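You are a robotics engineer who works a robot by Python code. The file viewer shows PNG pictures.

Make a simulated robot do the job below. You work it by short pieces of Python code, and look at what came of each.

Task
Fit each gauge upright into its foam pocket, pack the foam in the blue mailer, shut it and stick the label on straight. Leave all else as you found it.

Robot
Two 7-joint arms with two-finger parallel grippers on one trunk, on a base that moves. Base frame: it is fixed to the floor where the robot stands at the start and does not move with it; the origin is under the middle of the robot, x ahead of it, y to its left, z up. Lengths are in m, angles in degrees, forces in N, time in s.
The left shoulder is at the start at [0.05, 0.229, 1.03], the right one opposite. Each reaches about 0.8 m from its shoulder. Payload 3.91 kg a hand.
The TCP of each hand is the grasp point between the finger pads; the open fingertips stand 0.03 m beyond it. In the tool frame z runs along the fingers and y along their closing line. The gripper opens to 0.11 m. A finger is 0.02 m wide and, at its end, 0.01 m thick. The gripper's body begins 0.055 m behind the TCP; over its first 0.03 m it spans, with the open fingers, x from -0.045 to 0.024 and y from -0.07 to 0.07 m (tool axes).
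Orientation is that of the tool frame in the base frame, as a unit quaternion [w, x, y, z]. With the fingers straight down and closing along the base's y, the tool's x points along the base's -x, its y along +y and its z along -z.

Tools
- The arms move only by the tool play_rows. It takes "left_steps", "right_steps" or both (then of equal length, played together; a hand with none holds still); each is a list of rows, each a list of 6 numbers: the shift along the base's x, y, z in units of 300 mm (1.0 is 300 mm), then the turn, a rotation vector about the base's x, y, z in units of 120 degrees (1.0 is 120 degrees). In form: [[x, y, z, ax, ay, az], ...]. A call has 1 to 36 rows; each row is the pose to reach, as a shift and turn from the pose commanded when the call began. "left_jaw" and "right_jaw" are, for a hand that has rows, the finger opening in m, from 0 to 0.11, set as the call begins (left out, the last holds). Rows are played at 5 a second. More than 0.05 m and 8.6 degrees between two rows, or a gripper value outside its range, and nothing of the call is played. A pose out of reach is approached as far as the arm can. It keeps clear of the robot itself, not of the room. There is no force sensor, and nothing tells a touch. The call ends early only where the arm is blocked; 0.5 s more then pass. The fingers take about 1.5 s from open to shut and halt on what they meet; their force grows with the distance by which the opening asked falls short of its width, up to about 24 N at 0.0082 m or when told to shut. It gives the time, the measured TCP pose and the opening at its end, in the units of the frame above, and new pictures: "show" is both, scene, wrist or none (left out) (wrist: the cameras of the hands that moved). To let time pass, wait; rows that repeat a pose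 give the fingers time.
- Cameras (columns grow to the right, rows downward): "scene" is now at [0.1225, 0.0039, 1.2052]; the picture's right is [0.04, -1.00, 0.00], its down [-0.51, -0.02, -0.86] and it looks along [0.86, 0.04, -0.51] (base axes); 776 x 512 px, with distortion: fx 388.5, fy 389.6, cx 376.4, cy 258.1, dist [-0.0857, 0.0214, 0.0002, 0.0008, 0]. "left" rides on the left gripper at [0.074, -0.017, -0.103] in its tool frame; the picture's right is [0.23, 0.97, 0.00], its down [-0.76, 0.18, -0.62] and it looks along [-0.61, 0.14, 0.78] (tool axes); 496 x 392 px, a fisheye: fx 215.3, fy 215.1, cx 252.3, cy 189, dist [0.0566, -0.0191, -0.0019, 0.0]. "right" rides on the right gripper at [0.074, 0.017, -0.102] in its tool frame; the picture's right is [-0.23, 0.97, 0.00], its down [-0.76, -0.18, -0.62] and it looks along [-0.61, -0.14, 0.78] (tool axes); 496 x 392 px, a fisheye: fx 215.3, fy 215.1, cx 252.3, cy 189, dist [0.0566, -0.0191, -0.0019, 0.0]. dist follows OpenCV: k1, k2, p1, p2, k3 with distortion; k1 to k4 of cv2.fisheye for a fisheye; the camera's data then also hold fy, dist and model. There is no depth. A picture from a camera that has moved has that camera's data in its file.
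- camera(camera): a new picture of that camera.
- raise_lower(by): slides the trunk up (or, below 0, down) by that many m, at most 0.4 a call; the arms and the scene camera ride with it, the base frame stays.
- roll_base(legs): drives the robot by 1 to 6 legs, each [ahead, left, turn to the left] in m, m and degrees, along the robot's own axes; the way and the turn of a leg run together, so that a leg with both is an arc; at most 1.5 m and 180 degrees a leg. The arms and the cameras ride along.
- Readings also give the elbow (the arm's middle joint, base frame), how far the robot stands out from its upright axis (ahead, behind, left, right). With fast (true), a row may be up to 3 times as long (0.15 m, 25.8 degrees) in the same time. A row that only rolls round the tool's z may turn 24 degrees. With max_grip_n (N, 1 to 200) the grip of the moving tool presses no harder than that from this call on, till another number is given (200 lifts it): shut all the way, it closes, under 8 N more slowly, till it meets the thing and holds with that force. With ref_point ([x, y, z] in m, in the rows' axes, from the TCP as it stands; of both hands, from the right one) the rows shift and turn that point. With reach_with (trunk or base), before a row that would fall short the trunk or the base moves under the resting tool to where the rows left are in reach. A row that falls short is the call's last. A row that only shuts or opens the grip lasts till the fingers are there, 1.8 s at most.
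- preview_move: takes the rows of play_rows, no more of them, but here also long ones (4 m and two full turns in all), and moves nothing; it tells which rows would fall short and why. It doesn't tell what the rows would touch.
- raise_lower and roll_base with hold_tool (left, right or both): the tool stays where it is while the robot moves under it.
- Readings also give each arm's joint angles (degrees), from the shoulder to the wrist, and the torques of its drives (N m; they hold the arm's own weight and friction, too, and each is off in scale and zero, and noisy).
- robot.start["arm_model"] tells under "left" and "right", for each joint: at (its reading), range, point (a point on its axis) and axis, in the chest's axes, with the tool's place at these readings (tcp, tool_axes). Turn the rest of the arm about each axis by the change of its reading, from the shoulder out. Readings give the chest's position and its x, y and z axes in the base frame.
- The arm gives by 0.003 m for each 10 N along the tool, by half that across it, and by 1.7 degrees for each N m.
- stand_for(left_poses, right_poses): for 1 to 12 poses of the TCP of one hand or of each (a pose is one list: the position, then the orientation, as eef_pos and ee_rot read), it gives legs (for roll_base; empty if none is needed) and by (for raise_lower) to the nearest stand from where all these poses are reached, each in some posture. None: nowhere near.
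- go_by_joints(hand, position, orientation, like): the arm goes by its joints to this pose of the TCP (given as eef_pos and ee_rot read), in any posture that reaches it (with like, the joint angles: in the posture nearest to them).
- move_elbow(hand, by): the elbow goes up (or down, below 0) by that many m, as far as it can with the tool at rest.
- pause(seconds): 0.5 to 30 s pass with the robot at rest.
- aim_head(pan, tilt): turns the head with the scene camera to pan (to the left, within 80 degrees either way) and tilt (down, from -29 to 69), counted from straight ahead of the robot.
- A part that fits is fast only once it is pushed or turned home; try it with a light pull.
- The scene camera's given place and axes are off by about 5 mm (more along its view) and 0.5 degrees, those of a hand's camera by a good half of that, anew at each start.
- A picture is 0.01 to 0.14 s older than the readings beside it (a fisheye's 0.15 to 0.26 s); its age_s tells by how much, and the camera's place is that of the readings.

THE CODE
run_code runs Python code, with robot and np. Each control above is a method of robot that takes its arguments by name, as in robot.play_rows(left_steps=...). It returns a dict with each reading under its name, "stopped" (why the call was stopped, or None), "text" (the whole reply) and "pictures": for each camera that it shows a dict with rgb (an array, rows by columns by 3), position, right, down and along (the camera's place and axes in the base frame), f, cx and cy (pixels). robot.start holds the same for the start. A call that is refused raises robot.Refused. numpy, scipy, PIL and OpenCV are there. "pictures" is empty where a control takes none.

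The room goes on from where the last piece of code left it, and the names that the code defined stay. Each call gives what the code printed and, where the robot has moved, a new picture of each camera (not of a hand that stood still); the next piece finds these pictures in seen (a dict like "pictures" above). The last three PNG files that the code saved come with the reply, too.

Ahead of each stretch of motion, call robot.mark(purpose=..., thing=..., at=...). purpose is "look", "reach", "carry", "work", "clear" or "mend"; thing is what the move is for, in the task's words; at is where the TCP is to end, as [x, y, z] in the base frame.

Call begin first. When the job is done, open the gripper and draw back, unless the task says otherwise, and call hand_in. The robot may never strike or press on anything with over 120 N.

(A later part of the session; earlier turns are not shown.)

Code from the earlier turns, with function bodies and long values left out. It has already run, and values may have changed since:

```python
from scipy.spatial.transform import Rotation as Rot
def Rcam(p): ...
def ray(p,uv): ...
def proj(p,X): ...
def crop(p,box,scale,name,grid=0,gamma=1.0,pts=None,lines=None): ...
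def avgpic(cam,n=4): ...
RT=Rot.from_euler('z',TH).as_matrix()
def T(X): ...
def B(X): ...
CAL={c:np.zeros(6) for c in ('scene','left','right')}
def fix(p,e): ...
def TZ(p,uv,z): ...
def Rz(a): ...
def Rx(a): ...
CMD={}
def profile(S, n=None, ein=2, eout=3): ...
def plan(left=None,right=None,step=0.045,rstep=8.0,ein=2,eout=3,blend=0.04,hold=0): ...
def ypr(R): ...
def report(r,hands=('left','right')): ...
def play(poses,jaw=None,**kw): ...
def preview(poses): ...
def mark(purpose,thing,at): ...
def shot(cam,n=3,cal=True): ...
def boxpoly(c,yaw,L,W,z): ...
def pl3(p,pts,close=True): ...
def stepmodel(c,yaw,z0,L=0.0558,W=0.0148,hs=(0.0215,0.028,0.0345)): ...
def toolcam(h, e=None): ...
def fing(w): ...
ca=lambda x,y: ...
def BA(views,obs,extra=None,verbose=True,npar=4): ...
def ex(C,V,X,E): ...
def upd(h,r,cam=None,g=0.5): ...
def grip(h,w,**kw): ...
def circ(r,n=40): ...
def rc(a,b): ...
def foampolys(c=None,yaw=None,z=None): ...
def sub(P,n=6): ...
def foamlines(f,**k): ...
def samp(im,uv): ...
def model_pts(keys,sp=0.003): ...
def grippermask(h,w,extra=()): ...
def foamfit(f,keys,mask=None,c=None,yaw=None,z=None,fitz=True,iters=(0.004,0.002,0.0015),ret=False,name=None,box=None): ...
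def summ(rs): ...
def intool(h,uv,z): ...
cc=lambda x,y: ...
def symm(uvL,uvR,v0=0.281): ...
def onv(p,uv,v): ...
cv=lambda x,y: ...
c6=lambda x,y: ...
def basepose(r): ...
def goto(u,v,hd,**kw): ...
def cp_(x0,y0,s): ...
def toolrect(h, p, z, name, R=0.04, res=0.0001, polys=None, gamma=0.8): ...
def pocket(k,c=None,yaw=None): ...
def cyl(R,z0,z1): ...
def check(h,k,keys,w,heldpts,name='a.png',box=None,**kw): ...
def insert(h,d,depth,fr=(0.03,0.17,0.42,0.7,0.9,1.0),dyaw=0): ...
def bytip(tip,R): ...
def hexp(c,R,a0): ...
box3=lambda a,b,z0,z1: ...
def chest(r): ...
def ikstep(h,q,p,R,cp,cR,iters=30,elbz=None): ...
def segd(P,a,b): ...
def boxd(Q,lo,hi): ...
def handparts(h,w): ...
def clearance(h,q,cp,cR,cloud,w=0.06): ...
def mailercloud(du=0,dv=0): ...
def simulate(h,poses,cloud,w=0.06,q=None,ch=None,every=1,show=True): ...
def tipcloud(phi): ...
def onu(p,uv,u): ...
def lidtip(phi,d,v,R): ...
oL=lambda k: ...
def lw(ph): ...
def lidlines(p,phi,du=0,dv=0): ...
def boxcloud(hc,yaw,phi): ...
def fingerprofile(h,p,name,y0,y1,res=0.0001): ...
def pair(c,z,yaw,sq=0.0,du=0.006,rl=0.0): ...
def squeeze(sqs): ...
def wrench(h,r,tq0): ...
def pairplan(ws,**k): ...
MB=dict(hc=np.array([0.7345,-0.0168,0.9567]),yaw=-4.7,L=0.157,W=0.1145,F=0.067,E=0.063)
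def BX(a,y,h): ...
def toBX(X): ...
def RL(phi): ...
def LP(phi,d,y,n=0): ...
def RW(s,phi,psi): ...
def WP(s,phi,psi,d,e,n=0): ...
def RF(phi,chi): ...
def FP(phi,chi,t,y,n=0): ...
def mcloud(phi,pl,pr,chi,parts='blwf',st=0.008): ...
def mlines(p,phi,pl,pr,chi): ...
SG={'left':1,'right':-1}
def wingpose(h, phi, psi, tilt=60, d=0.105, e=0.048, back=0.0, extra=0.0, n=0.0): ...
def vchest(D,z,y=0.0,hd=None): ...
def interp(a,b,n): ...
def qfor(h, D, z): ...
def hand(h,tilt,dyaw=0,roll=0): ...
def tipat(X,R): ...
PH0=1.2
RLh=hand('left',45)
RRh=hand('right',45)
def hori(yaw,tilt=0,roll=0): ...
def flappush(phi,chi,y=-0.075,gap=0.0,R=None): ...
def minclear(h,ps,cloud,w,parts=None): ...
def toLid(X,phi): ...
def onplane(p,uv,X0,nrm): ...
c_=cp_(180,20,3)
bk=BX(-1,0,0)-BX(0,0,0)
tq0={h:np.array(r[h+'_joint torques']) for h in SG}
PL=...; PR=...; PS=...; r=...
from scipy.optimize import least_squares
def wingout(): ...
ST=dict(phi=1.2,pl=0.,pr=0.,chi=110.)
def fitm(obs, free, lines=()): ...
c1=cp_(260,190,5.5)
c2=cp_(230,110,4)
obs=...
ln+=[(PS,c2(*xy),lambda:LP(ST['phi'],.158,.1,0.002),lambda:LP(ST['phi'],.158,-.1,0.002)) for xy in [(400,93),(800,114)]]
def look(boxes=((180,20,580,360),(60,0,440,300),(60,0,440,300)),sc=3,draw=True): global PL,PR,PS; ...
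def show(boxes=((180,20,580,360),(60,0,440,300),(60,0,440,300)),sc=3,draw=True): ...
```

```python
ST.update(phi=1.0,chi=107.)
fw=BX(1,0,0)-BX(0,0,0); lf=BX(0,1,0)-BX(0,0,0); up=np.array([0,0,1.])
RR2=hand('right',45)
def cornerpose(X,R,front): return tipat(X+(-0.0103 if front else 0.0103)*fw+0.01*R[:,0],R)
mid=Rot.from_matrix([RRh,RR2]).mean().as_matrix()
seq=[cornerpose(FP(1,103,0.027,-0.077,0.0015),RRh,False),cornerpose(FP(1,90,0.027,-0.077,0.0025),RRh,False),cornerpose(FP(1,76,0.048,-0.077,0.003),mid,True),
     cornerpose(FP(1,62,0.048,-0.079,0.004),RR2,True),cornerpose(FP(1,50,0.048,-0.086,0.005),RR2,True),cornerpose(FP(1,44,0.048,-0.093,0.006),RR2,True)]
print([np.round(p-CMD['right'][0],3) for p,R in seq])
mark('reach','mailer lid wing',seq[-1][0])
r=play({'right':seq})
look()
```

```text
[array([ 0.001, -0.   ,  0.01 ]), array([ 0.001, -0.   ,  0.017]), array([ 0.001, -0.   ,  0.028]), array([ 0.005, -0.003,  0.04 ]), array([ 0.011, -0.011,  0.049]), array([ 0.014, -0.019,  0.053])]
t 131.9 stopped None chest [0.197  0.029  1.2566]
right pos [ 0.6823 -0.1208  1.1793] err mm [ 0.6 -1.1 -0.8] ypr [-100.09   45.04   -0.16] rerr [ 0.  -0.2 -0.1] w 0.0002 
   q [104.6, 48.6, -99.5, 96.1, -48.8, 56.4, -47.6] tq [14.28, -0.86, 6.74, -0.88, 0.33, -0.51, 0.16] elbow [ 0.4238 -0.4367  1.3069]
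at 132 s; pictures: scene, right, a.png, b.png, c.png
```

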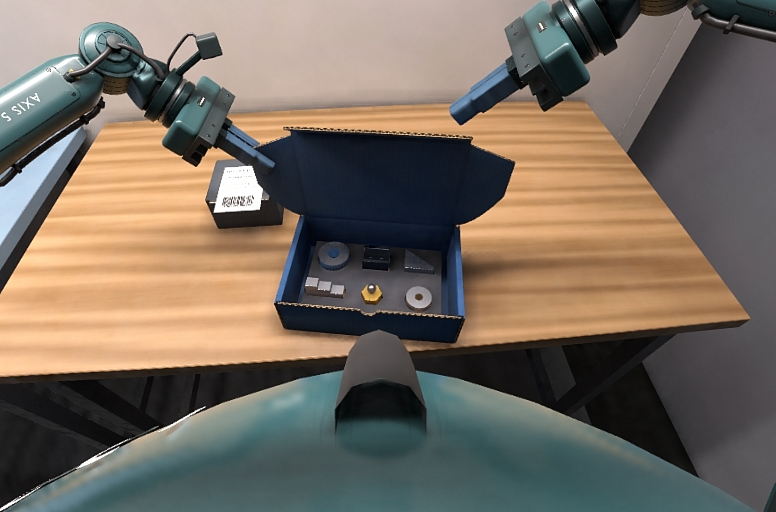

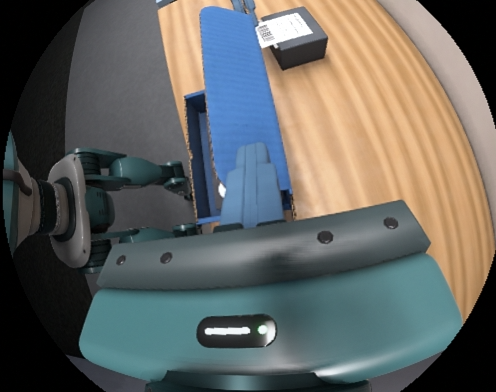

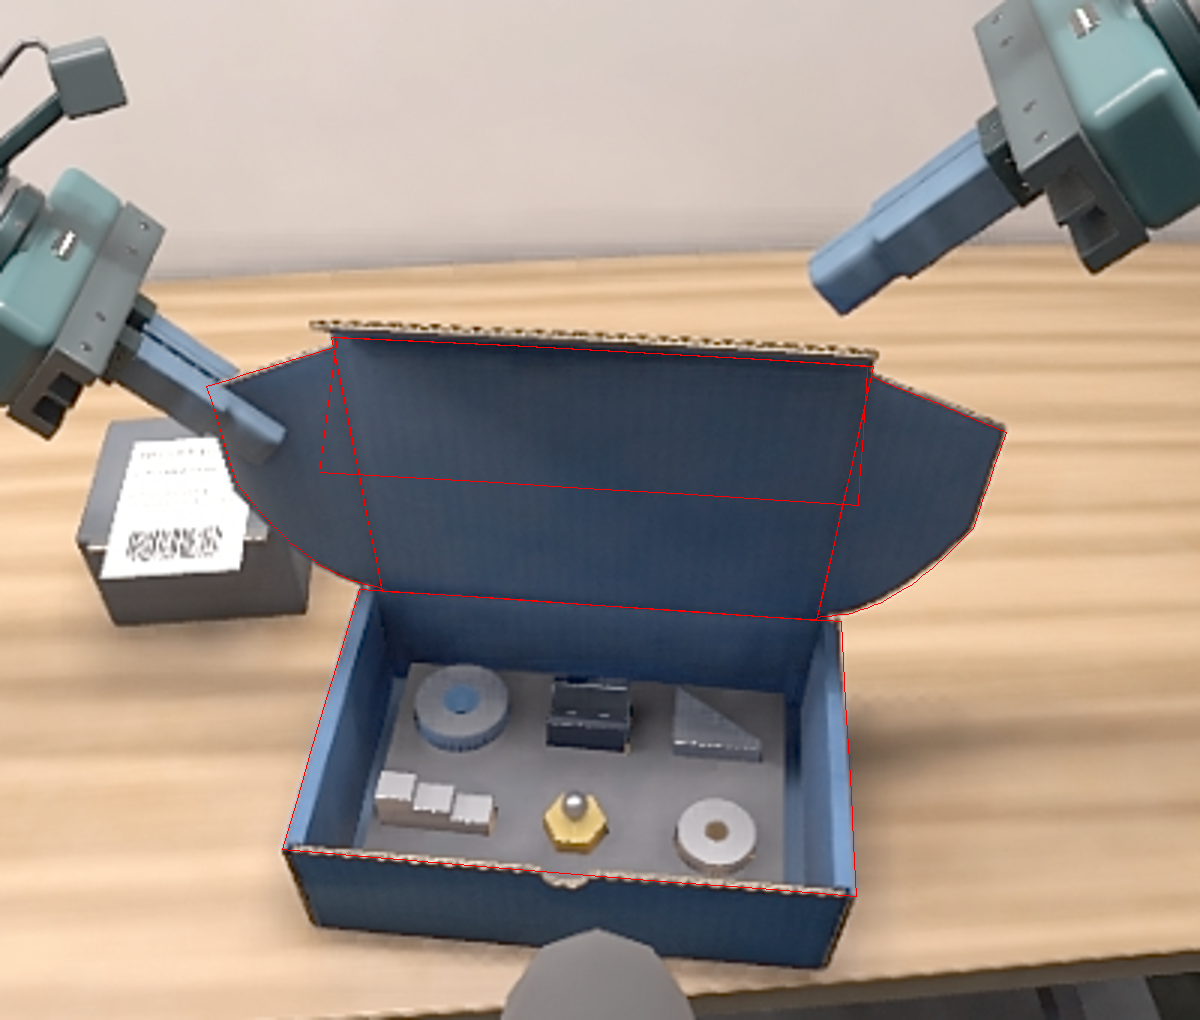

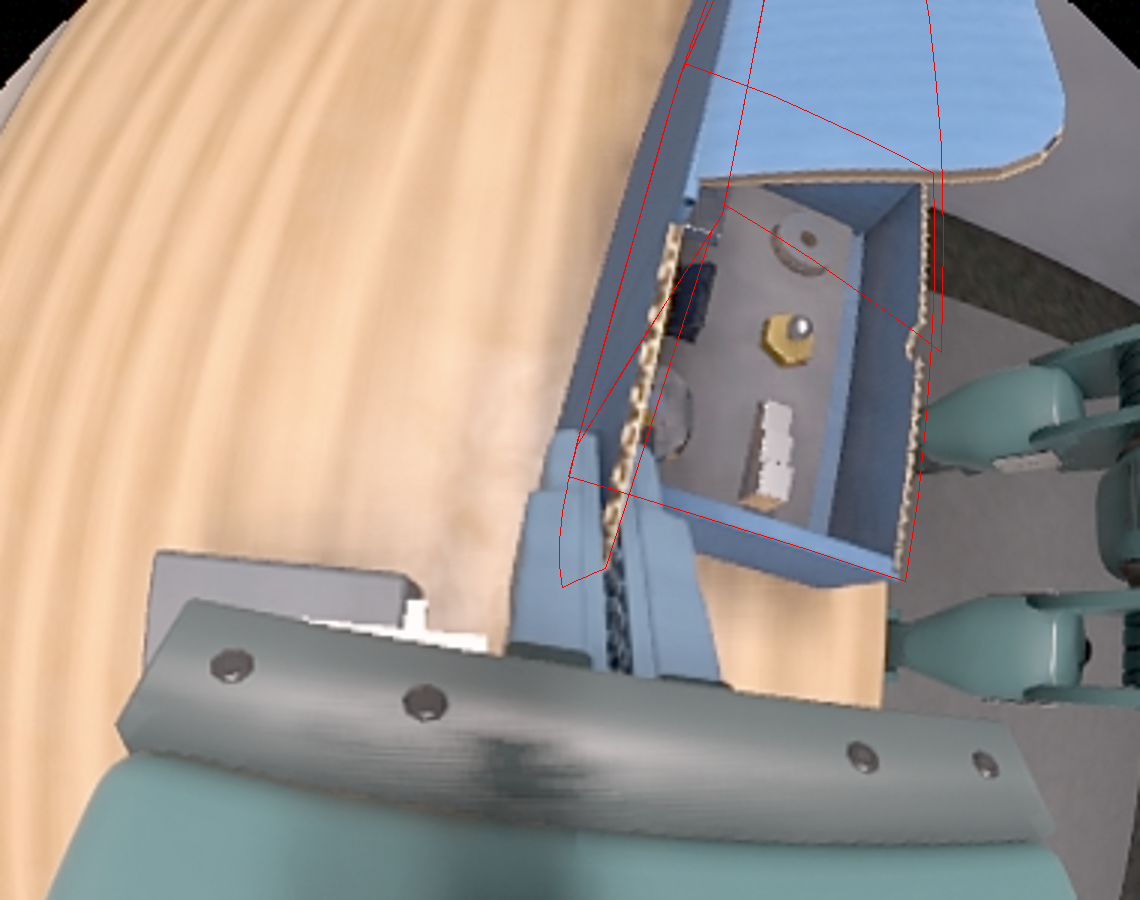

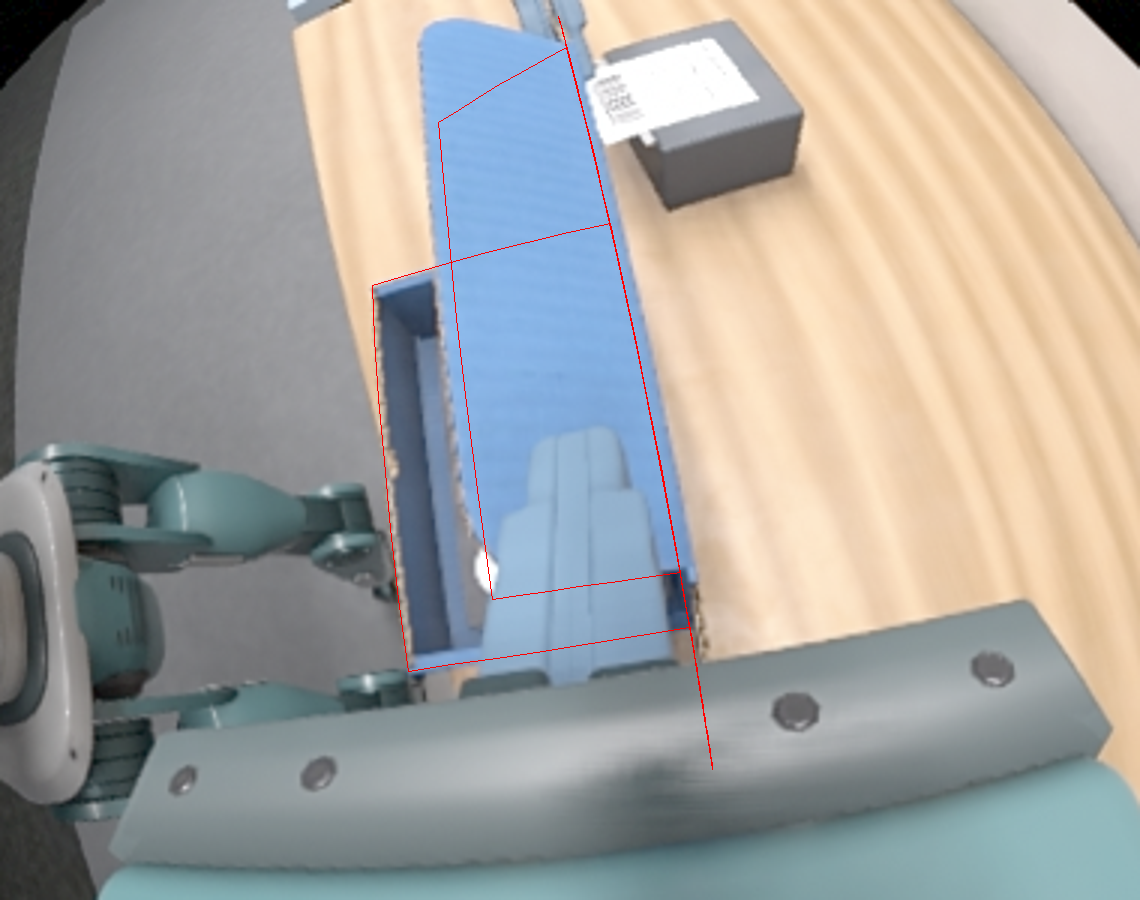

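```python
c1=cp_(180,20,3); c2=cp_(60,0,3)
ln=[(PS,c1(*xy),lambda:FP(ST['phi'],ST['chi'],.066,.1,0.0015),lambda:FP(ST['phi'],ST['chi'],.066,-.1,0.0015)) for xy in [(360,326),(600,340),(840,353)]]
ST['chi']=60.; fitm([],['chi'],ln)
ST['phi']=0.8
Rp=tipat(WP(-1,ST['phi'],0,0.10,0.037,0.0025),RR2)
w1=tipat(WP(-1,ST['phi'],0,0.17,0.062,0.0025),RR2)
poses=plan(right=[(w1[0],RR2,0.03),Rp],step=0.035)
clM=mcloud(ST['phi'],0,0,ST['chi'])
print(minclear('right',poses['right'],clM,0.035)); preview(poses)
mark('reach','mailer lid wing',Rp[0])
r=play(poses,jaw={'right':0.035})
look()
```

```text
{'chi': 52.5108} res [-0.4  0.4  0. ]
[('t-', 0.002), ('t-', 0.012), ('t-', 0.036), ('t-', 0.025), ('t-', 0.015), ('f-', 0.015), ('f-', 0.015)]
7 rows; every row is in reach
t 133.8 stopped None chest [0.197  0.0291 1.2563]
right pos [ 0.6939 -0.1899  1.0785] err mm [ 0.8 -1.5  0.6] ypr [-100.02   45.22   -0.19] rerr [ 0.2 -0.2 -0. ] w 0.0349 
   q [92.4, 53.9, -101.2, 89.9, -47.9, 55.0, -65.4] tq [14.77, -0.58, 6.04, -0.02, 0.43, -0.26, 0.19] elbow [ 0.4104 -0.4557  1.2591]
at 134 s; pictures: scene, right, a.png, b.png, c.png
```

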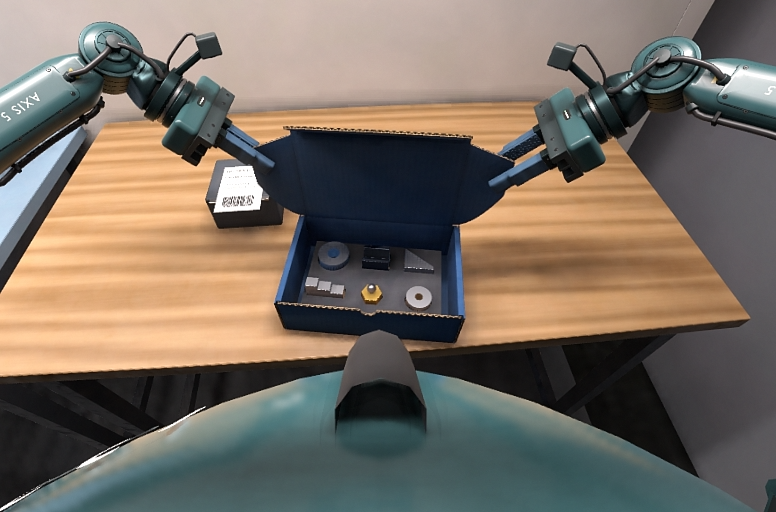

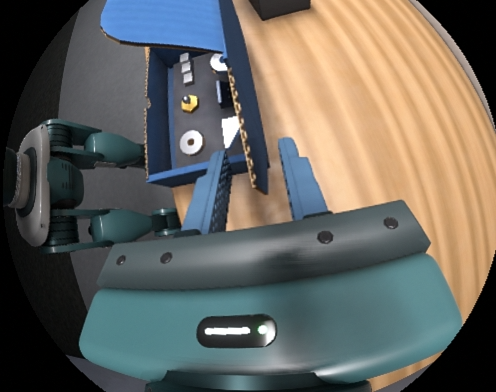

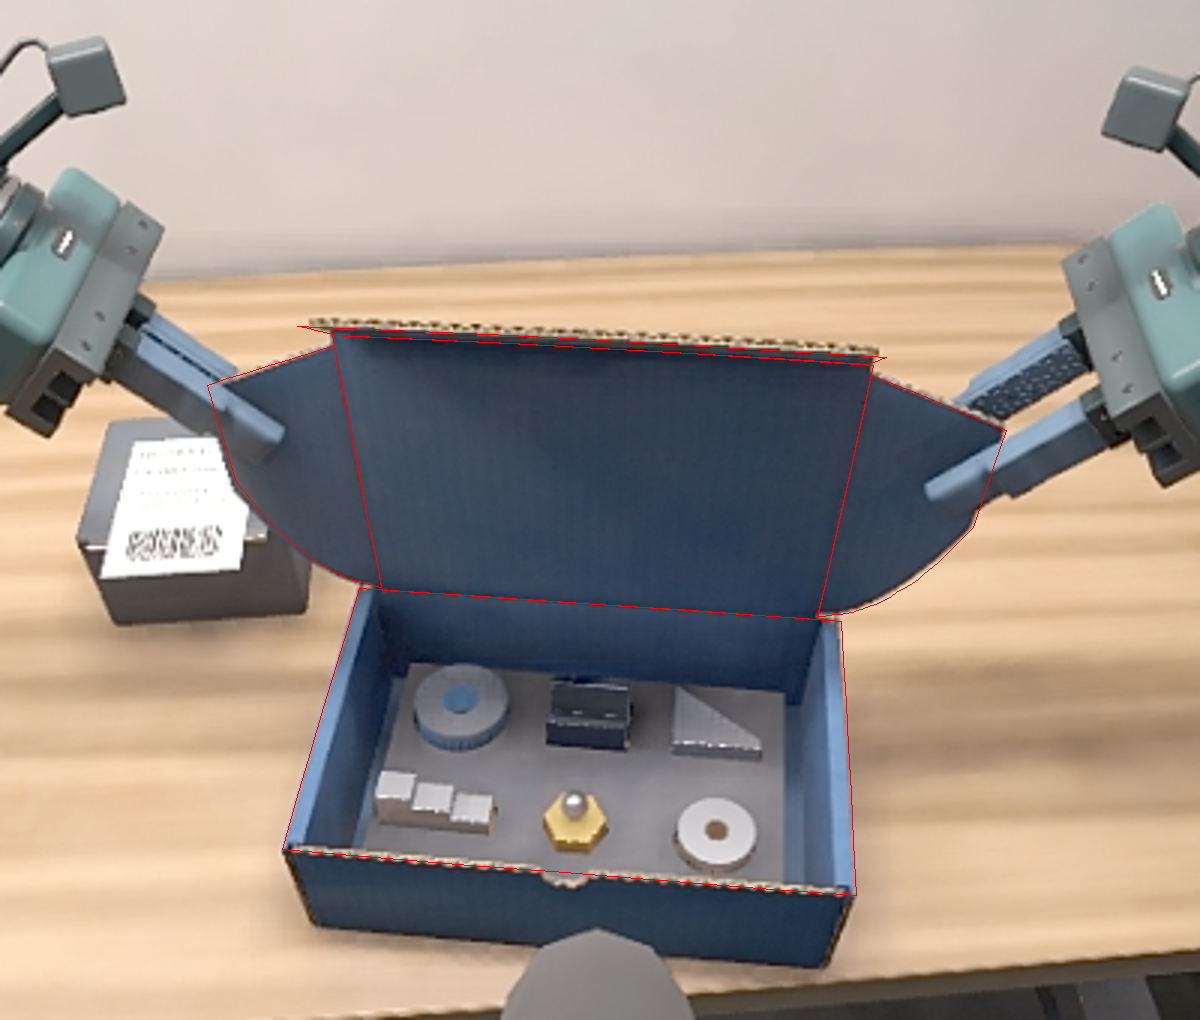

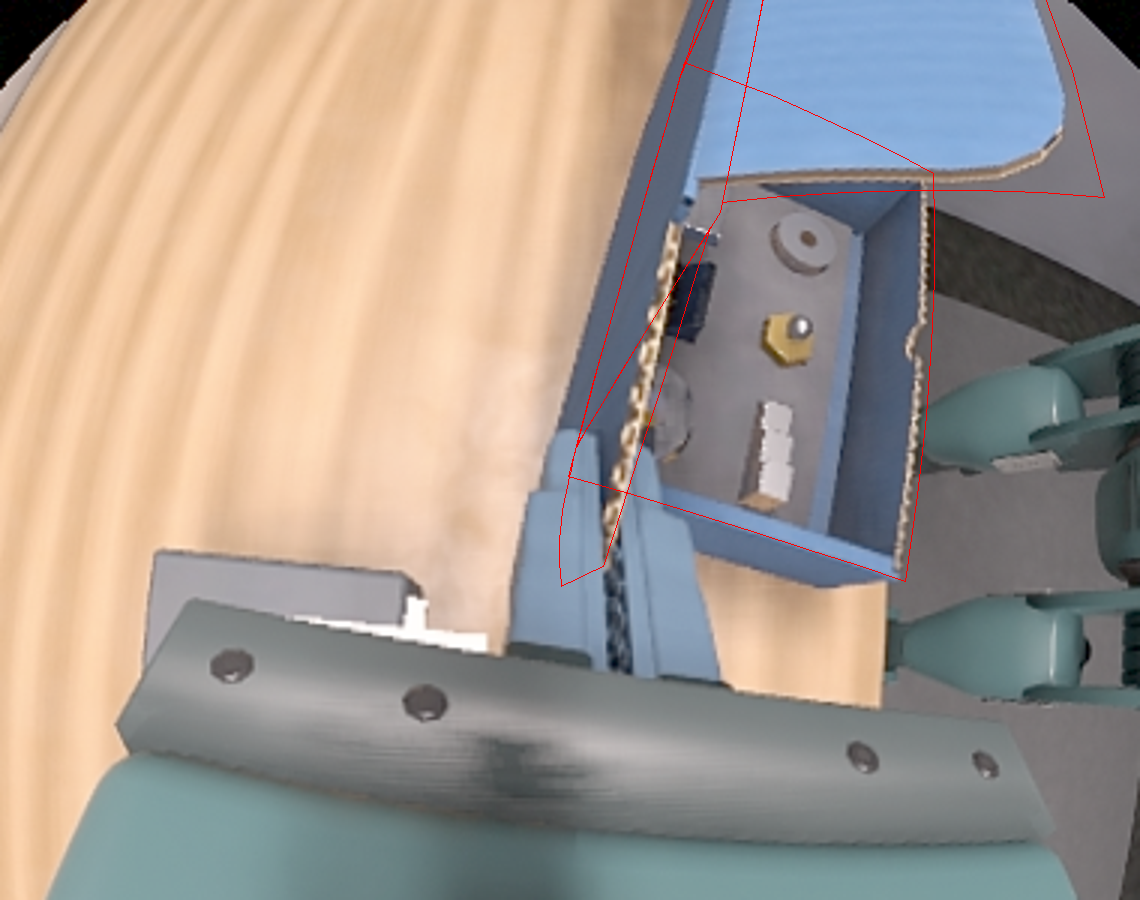

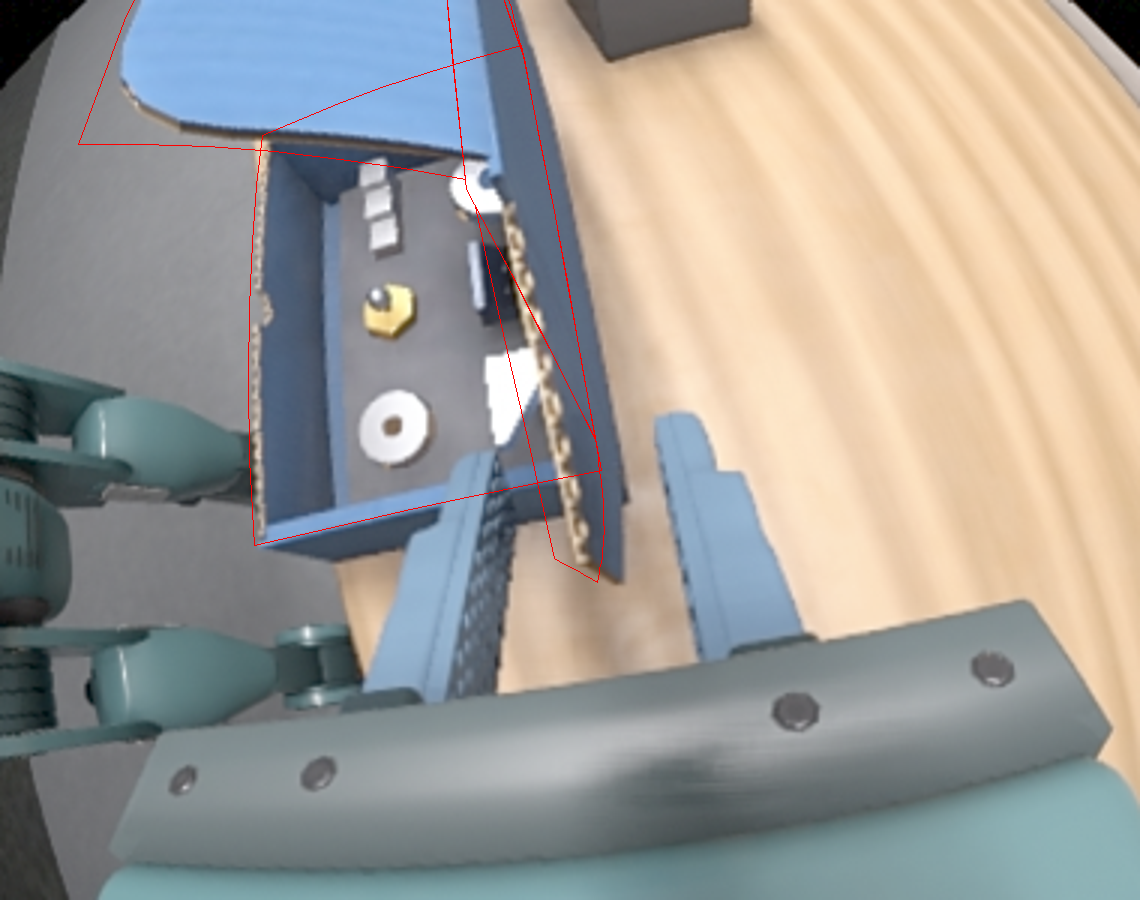

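```python
def picat(h,pic,pose=None):
    p,R=CMD[h] if pose is None else pose
    c=toolcam(h); q=dict(pic); Rb=RT@R
    q['position']=B(p)+Rb@np.array(c['position']); q['right'],q['down'],q['along']=(Rb@Rcam(c)).T
    return q
for h,P_ in (('left',PL),('right',PR)):
    q_=picat(h,P_); print(h,np.round((T(q_['position'])-T(P_['position']))*1000,1),np.round(np.degrees(Rot.from_matrix(Rcam(q_)@Rcam(P_).T).as_rotvec()),2))
crop(PL,(230,30,400,220),6,'a.png',gamma=0.6,grid=10)
crop(PR,(120,20,300,220),5.5,'b.png',gamma=0.6,grid=10)
```

```text
left [-1.8  1.2  0.7] [-0.14  0.25 -0.04]
right [-1.4  2.8 -1.3] [-0.1   0.17 -0.03]
at 134 s; pictures: a.png, b.png
```

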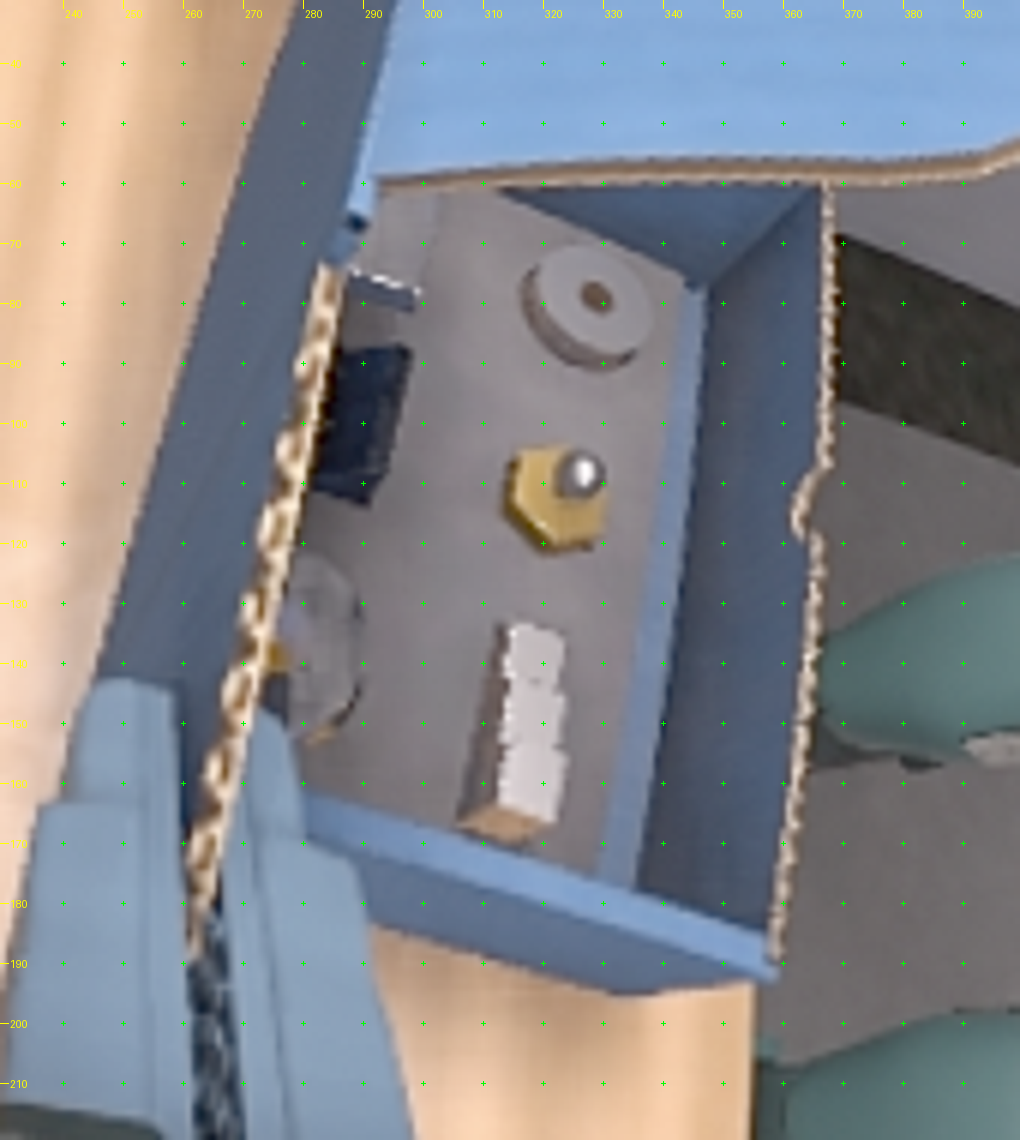

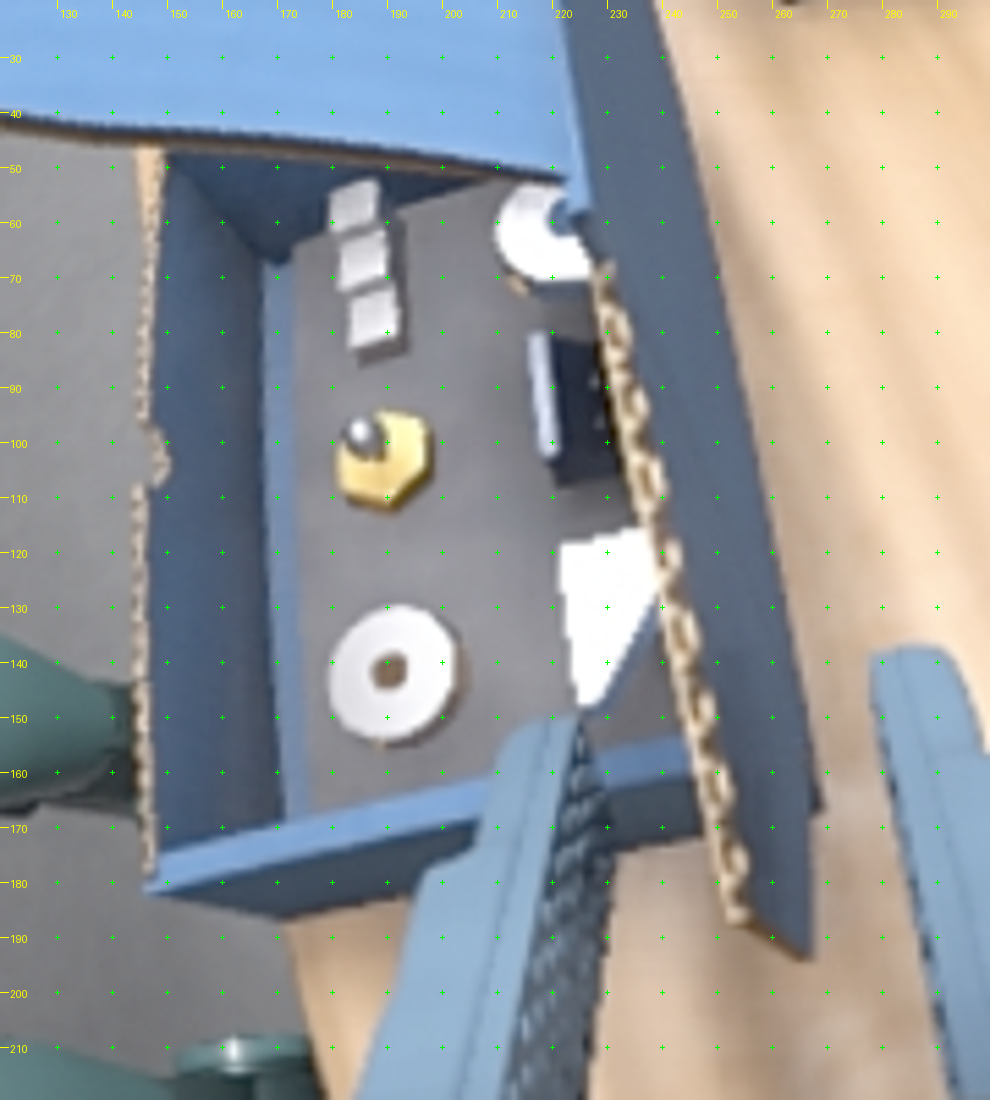

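```python
CMD['right']=(CMD['right'][0]+[0.001,-0.0013,0.0],CMD['right'][1]); CMD['left']=(CMD['left'][0]+[0.0007,-0.0003,0.0004],CMD['left'][1])
QL=picat('left',PL); QR=picat('right',PR)
a_=cp_(230,30,6); b_=cp_(120,20,5.5)
ST.update(pl=-5.,pr=0.,fa=0.1615,wl=0.1145,wr=0.1145)
obs=[(QL,a_(776,981),lambda:BX(ST['fa'],.127,0)),(QR,b_(143,891),lambda:BX(ST['fa'],-.127,0)),
     (QR,b_(740,921),lambda:WP(-1,ST['phi'],ST['pr'],.128,.0635)),(QR,b_(808,958),lambda:WP(-1,ST['phi'],ST['pr'],.0717,.0635)),
     (QR,b_(601,262),lambda:WP(-1,ST['phi'],ST['pr'],.152,.0015)),(QL,a_(330,264),lambda:WP(1,ST['phi'],ST['pl'],.152,.0015)),
     (QR,b_(823,807),lambda:BX(-0.0015,-.127,0))]
ln=[(QL,a_(*xy),lambda:WP(1,ST['phi'],ST['pl'],.152,0),lambda:WP(1,ST['phi'],ST['pl'],.128,.063)) for xy in [(276,530),(205,865)]]
ln+=[(QL,a_(*xy),lambda:BX(ST['fa']-0.0015,.127,0),lambda:BX(ST['fa']-0.0015,-.127,0)) for xy in [(828,220),(808,680),(782,900)]]
ln+=[(QR,b_(*xy),lambda:BX(ST['fa']-0.0015,.127,0),lambda:BX(ST['fa']-0.0015,-.127,0)) for xy in [(147,300),(139,600),(147,850)]]
ln+=[(QR,b_(*xy),lambda:BX(-0.0015,.127,0),lambda:BX(-0.0015,-.127,0)) for xy in [(665,40),(763,500)]]
ln+=[(QL,a_(*xy),lambda:BX(-0.0015,.127,0),lambda:BX(-0.0015,-.127,0)) for xy in [(282,30),(153,480)]]
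fitm(obs,['u','v','z','yaw','phi','pl','pr','fa'],ln)
for h in SG:
    print(h,np.round(toLid(CMD[h][0]+0.03*CMD[h][1][:,2],ST['phi']),4),np.round(toLid(CMD[h][0],ST['phi']),4),ypr(CMD[h][1]))
PL,PR=QL,QR; show()
```

```text
{'u': 0.7274, 'v': -0.0198, 'z': 0.9566, 'yaw': -9.9402, 'phi': 0.9309, 'pl': 6.2565, 'pr': 0.4281, 'fa': 0.1659} res [ -0.3  -1.1   0.2   1.    0.7   1.3  -0.4   1.4   0.2   1.8   0.   -0.3  -2.1 -10.1  -0.2   0.1   0.    0.2   0.3  -0.5  -0.5  -0.2   0.5   0.1
  -0.6   0.4]
left [-0.0042  0.153   0.1006] [-0.0058  0.1741  0.1218] [85.3 45.   0. ]
right [-0.0017 -0.1518  0.1002] [-0.0014 -0.173   0.1214] [-100.02   45.     -0.  ]
at 134 s; pictures: a.png, b.png, c.png
```

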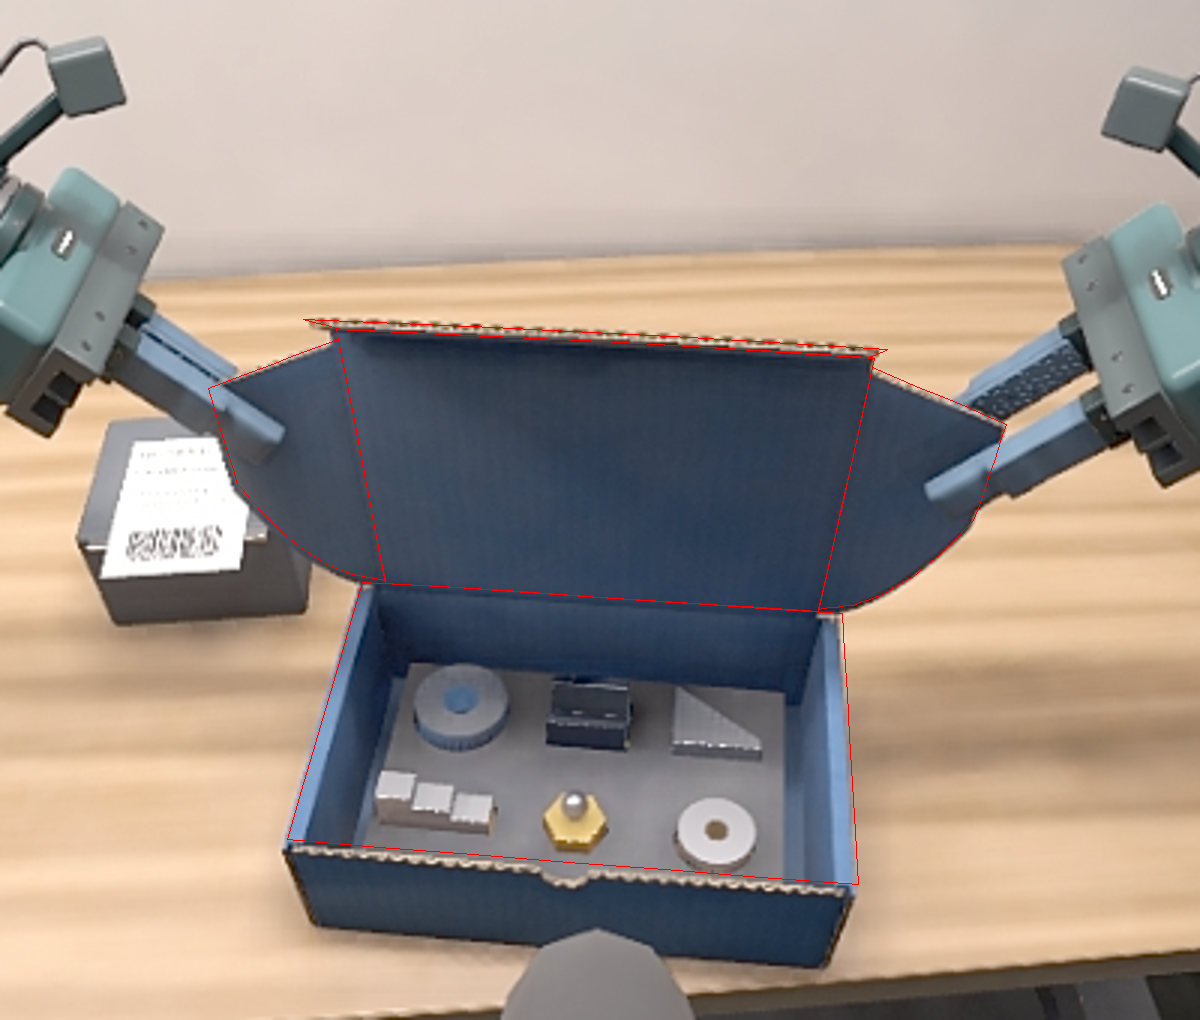

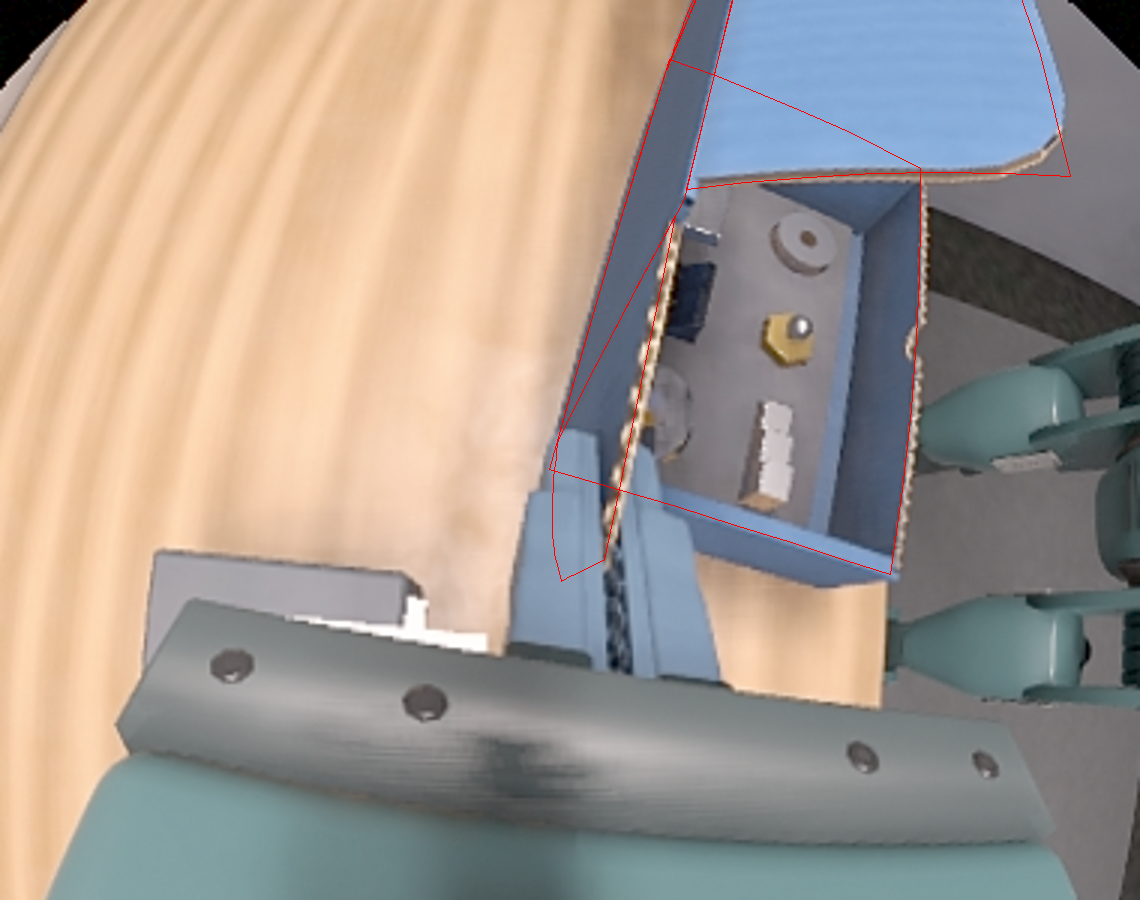

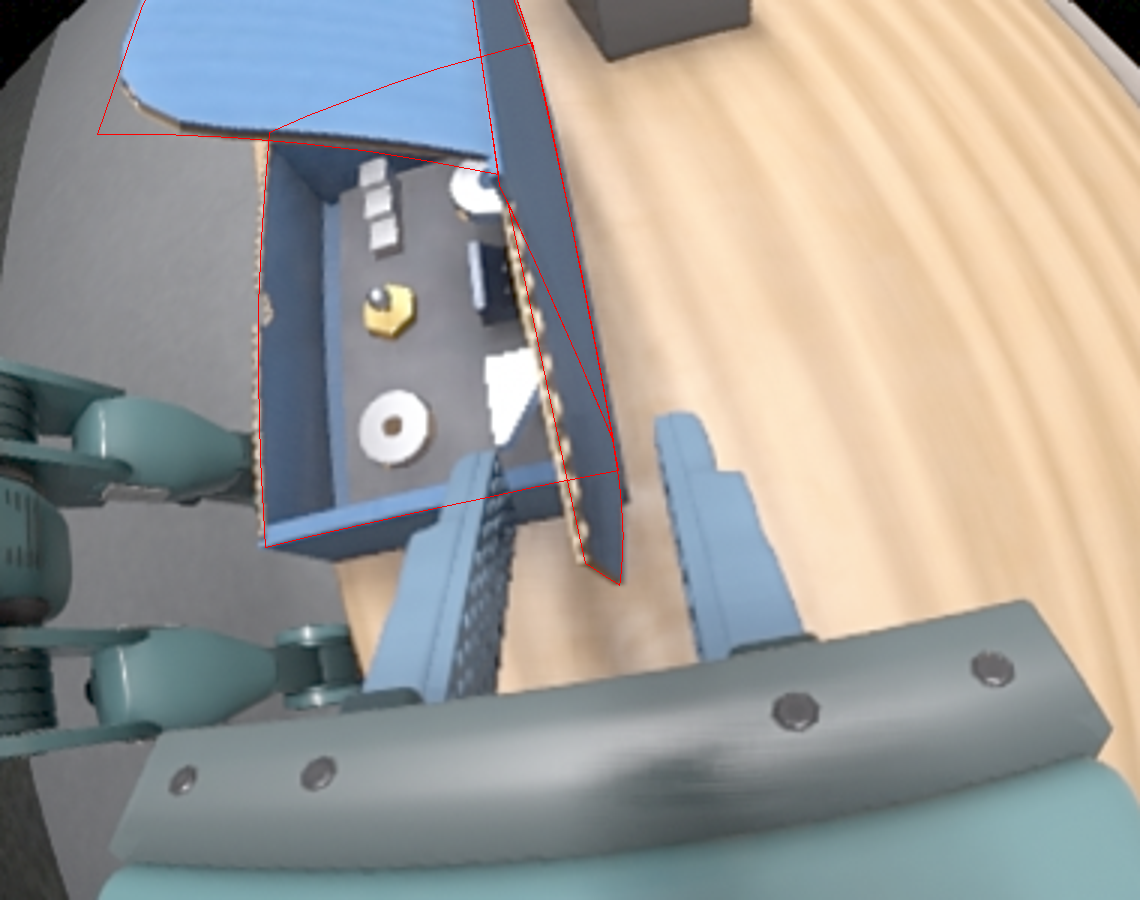

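```python
obs[-1]=(QR,b_(823,807),lambda:BX(-0.0015,-.127,-0.076))
ln=ln[:-4]+[(QR,b_(*xy),lambda:BX(-0.0015,.127,-0.076),lambda:BX(-0.0015,-.127,-0.076)) for xy in [(665,40),(763,500)]]
ln+=[(QL,a_(*xy),lambda:BX(-0.0015,.127,-0.076),lambda:BX(-0.0015,-.127,-0.076)) for xy in [(282,30),(153,480)]]
ST['wy']=0.127; ST['wd']=0.152
obs[0]=(QL,a_(776,981),lambda:BX(ST['fa'],ST['wy'],0)); obs[1]=(QR,b_(143,891),lambda:BX(ST['fa'],-ST['wy'],0))
obs[4]=(QR,b_(601,262),lambda:WP(-1,ST['phi'],ST['pr'],.152,.003)); obs[5]=(QL,a_(330,264),lambda:WP(1,ST['phi'],ST['pl'],.152,.003))
fitm(obs,['u','v','yaw','phi','pl','pr','fa','wy'],ln)
for h in SG:
    print(h,np.round(toLid(CMD[h][0]+0.03*CMD[h][1][:,2],ST['phi']),4),np.round(toLid(CMD[h][0],ST['phi']),4),ypr(CMD[h][1]))
# where the lid panel ends and the flap begins, on the lid plane
for p,uv in [(QL,a_(357,222)),(QL,a_(378,183)),(QR,b_(577,212)),(QR,b_(567,180))]: print(np.round(toLid(onplane(p,uv,LP(ST['phi'],0.1565,0),RL(ST['phi'])[:,2]),ST['phi']),4))
for p,uv in [(QL,a_(600,880)),(QL,a_(600,925)),(QR,b_(350,800)),(QR,b_(350,843))]: print(np.round(toBX(TZ(p,uv,0.9566)),4))
```

```text
{'u': 0.7246, 'v': -0.0183, 'yaw': -9.9052, 'phi': -0.2111, 'pl': 5.8053, 'pr': -0.1535, 'fa': 0.1629, 'wy': 0.1271} res [-0.4 -0.4  0.2  0.3  1.  -0.6 -1.5  0.3  0.6  2.4 -0.6  3.2  0.5  2.  -0.2  0.1  0.   0.2  0.3 -0.5 -0.5 -0.2  0.7  0.5 -0.5  0.4]
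left [-0.0031  0.1519  0.1005] [-0.0051  0.1731  0.1217] [85.3 45.   0. ]
right [-0.0008 -0.1528  0.1001] [-0.001  -0.174   0.1213] [-100.02   45.     -0.  ]
[-0.001   0.113   0.1565]
[-0.0021  0.1074  0.1565]
[-0.0009 -0.1126  0.1565]
[-0.0014 -0.1081  0.1565]
[0.1129 0.1179 0.    ]
[0.1149 0.1277 0.    ]
[ 0.1024 -0.1166  0.    ]
[ 0.1036 -0.1267  0.    ]
at 134 s; pictures: none, as the robot has not moved
```

```python
MB['hc'][2]=0.9567
def mlines(p,phi,pl,pr,chi):
    L=[[LP(phi,0,.1145),LP(phi,.157,.1145),LP(phi,.157,-.1145),LP(phi,0,-.1145),LP(phi,0,.1145)],
       [FP(phi,chi,0,.108),FP(phi,chi,.066,.108),FP(phi,chi,.066,-.108),FP(phi,chi,0,-.108)],
       [WP(1,phi,pl,d,e) for d,e in wingout()],[WP(-1,phi,pr,d,e) for d,e in wingout()],
       [BX(0,.127,0),BX(.163,.127,0),BX(.163,-.127,0),BX(0,-.127,0)]]
    return [pl3(p,sub(P)) for P in L]
bk=BX(-1,0,0)-BX(0,0,0)
hc0=MB['hc'].copy(); y0=MB['yaw']; hc1=np.array([0.782,-0.018,0.9567]); y1=-4.5
startp={'left':CMD['left'],'right':(CMD['right'][0]+0.0008*bk,CMD['right'][1])}
def slid(pose,t,lift=0.0):
    Q=Rz((y1-y0)*t); return (hc0+(hc1-hc0)*t+Q@(pose[0]-hc0)+[0,0,lift],Q@pose[1])
fr=profile(0,9,3,3)
poses={h:[slid(startp[h],t,0.001*min(1,4*(1-t))) for t in fr] for h in SG}
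preview(poses)
mark('reach','mailer lid wing',startp['right'][0])
r=play({'right':[startp['right']]*4},jaw={'right':0.0},max_grip_n=200)
if r['right_width']<0.005:
    tq0={h:np.array(r[h+'_joint torques']) for h in SG}
    mark('carry','mailer',poses['right'][-1][0])
    r=play(poses,jaw={'left':0.0,'right':0.0},max_grip_n=200)
    for h in SG: print(h,'force',np.round(wrench(h,r,tq0[h]),1))
    MB['hc']=hc1.copy(); MB['yaw']=y1
    look()
```

```text
9 rows; every row is in reach
t 135.1 stopped None chest [0.197  0.0291 1.2563]
right pos [ 0.6941 -0.1901  1.0772] err mm [-0.8 -0.3 -0.7] ypr [-100.02   45.22   -0.19] rerr [ 0.2 -0.2 -0. ] w 0.0022 
   q [92.3, 53.8, -101.1, 89.7, -47.9, 54.9, -65.5] tq [13.72, 0.61, 5.82, -0.5, 0.44, -0.15, 0.18] elbow [ 0.4104 -0.4557  1.2591]
t 137.3 stopped None chest [0.1967 0.0294 1.2563]
left pos [0.7897 0.1541 1.0768] err mm [-1.2 -0.8 -1.5] ypr [90.2  44.94 -0.3 ] rerr [ 0.1  0.3 -0.5] w 0.0022 
   q [73.1, 40.3, -68.1, 68.3, -66.1, 73.5, -64.3] tq [13.6, 3.14, 7.17, 0.91, 0.3, -0.99, -0.12] elbow [0.5193 0.4182 1.1904]
right pos [ 0.7681 -0.1897  1.0777] err mm [-0.6  1.8 -0.2] ypr [-94.4   45.19   0.46] rerr [0.2 0.4 0.2] w 0.0022 
   q [88.5, 38.1, -96.4, 61.0, -42.9, 69.3, -78.5] tq [18.24, 0.76, 6.65, -1.19, 0.47, -0.82, -0.01] elbow [ 0.4671 -0.4006  1.2484]
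left force [ 5.5 -1.9  0.9]
right force [ 2.9 -1.7  3.7]
at 137 s; pictures: scene, right, left, a.png, b.png, c.png
```

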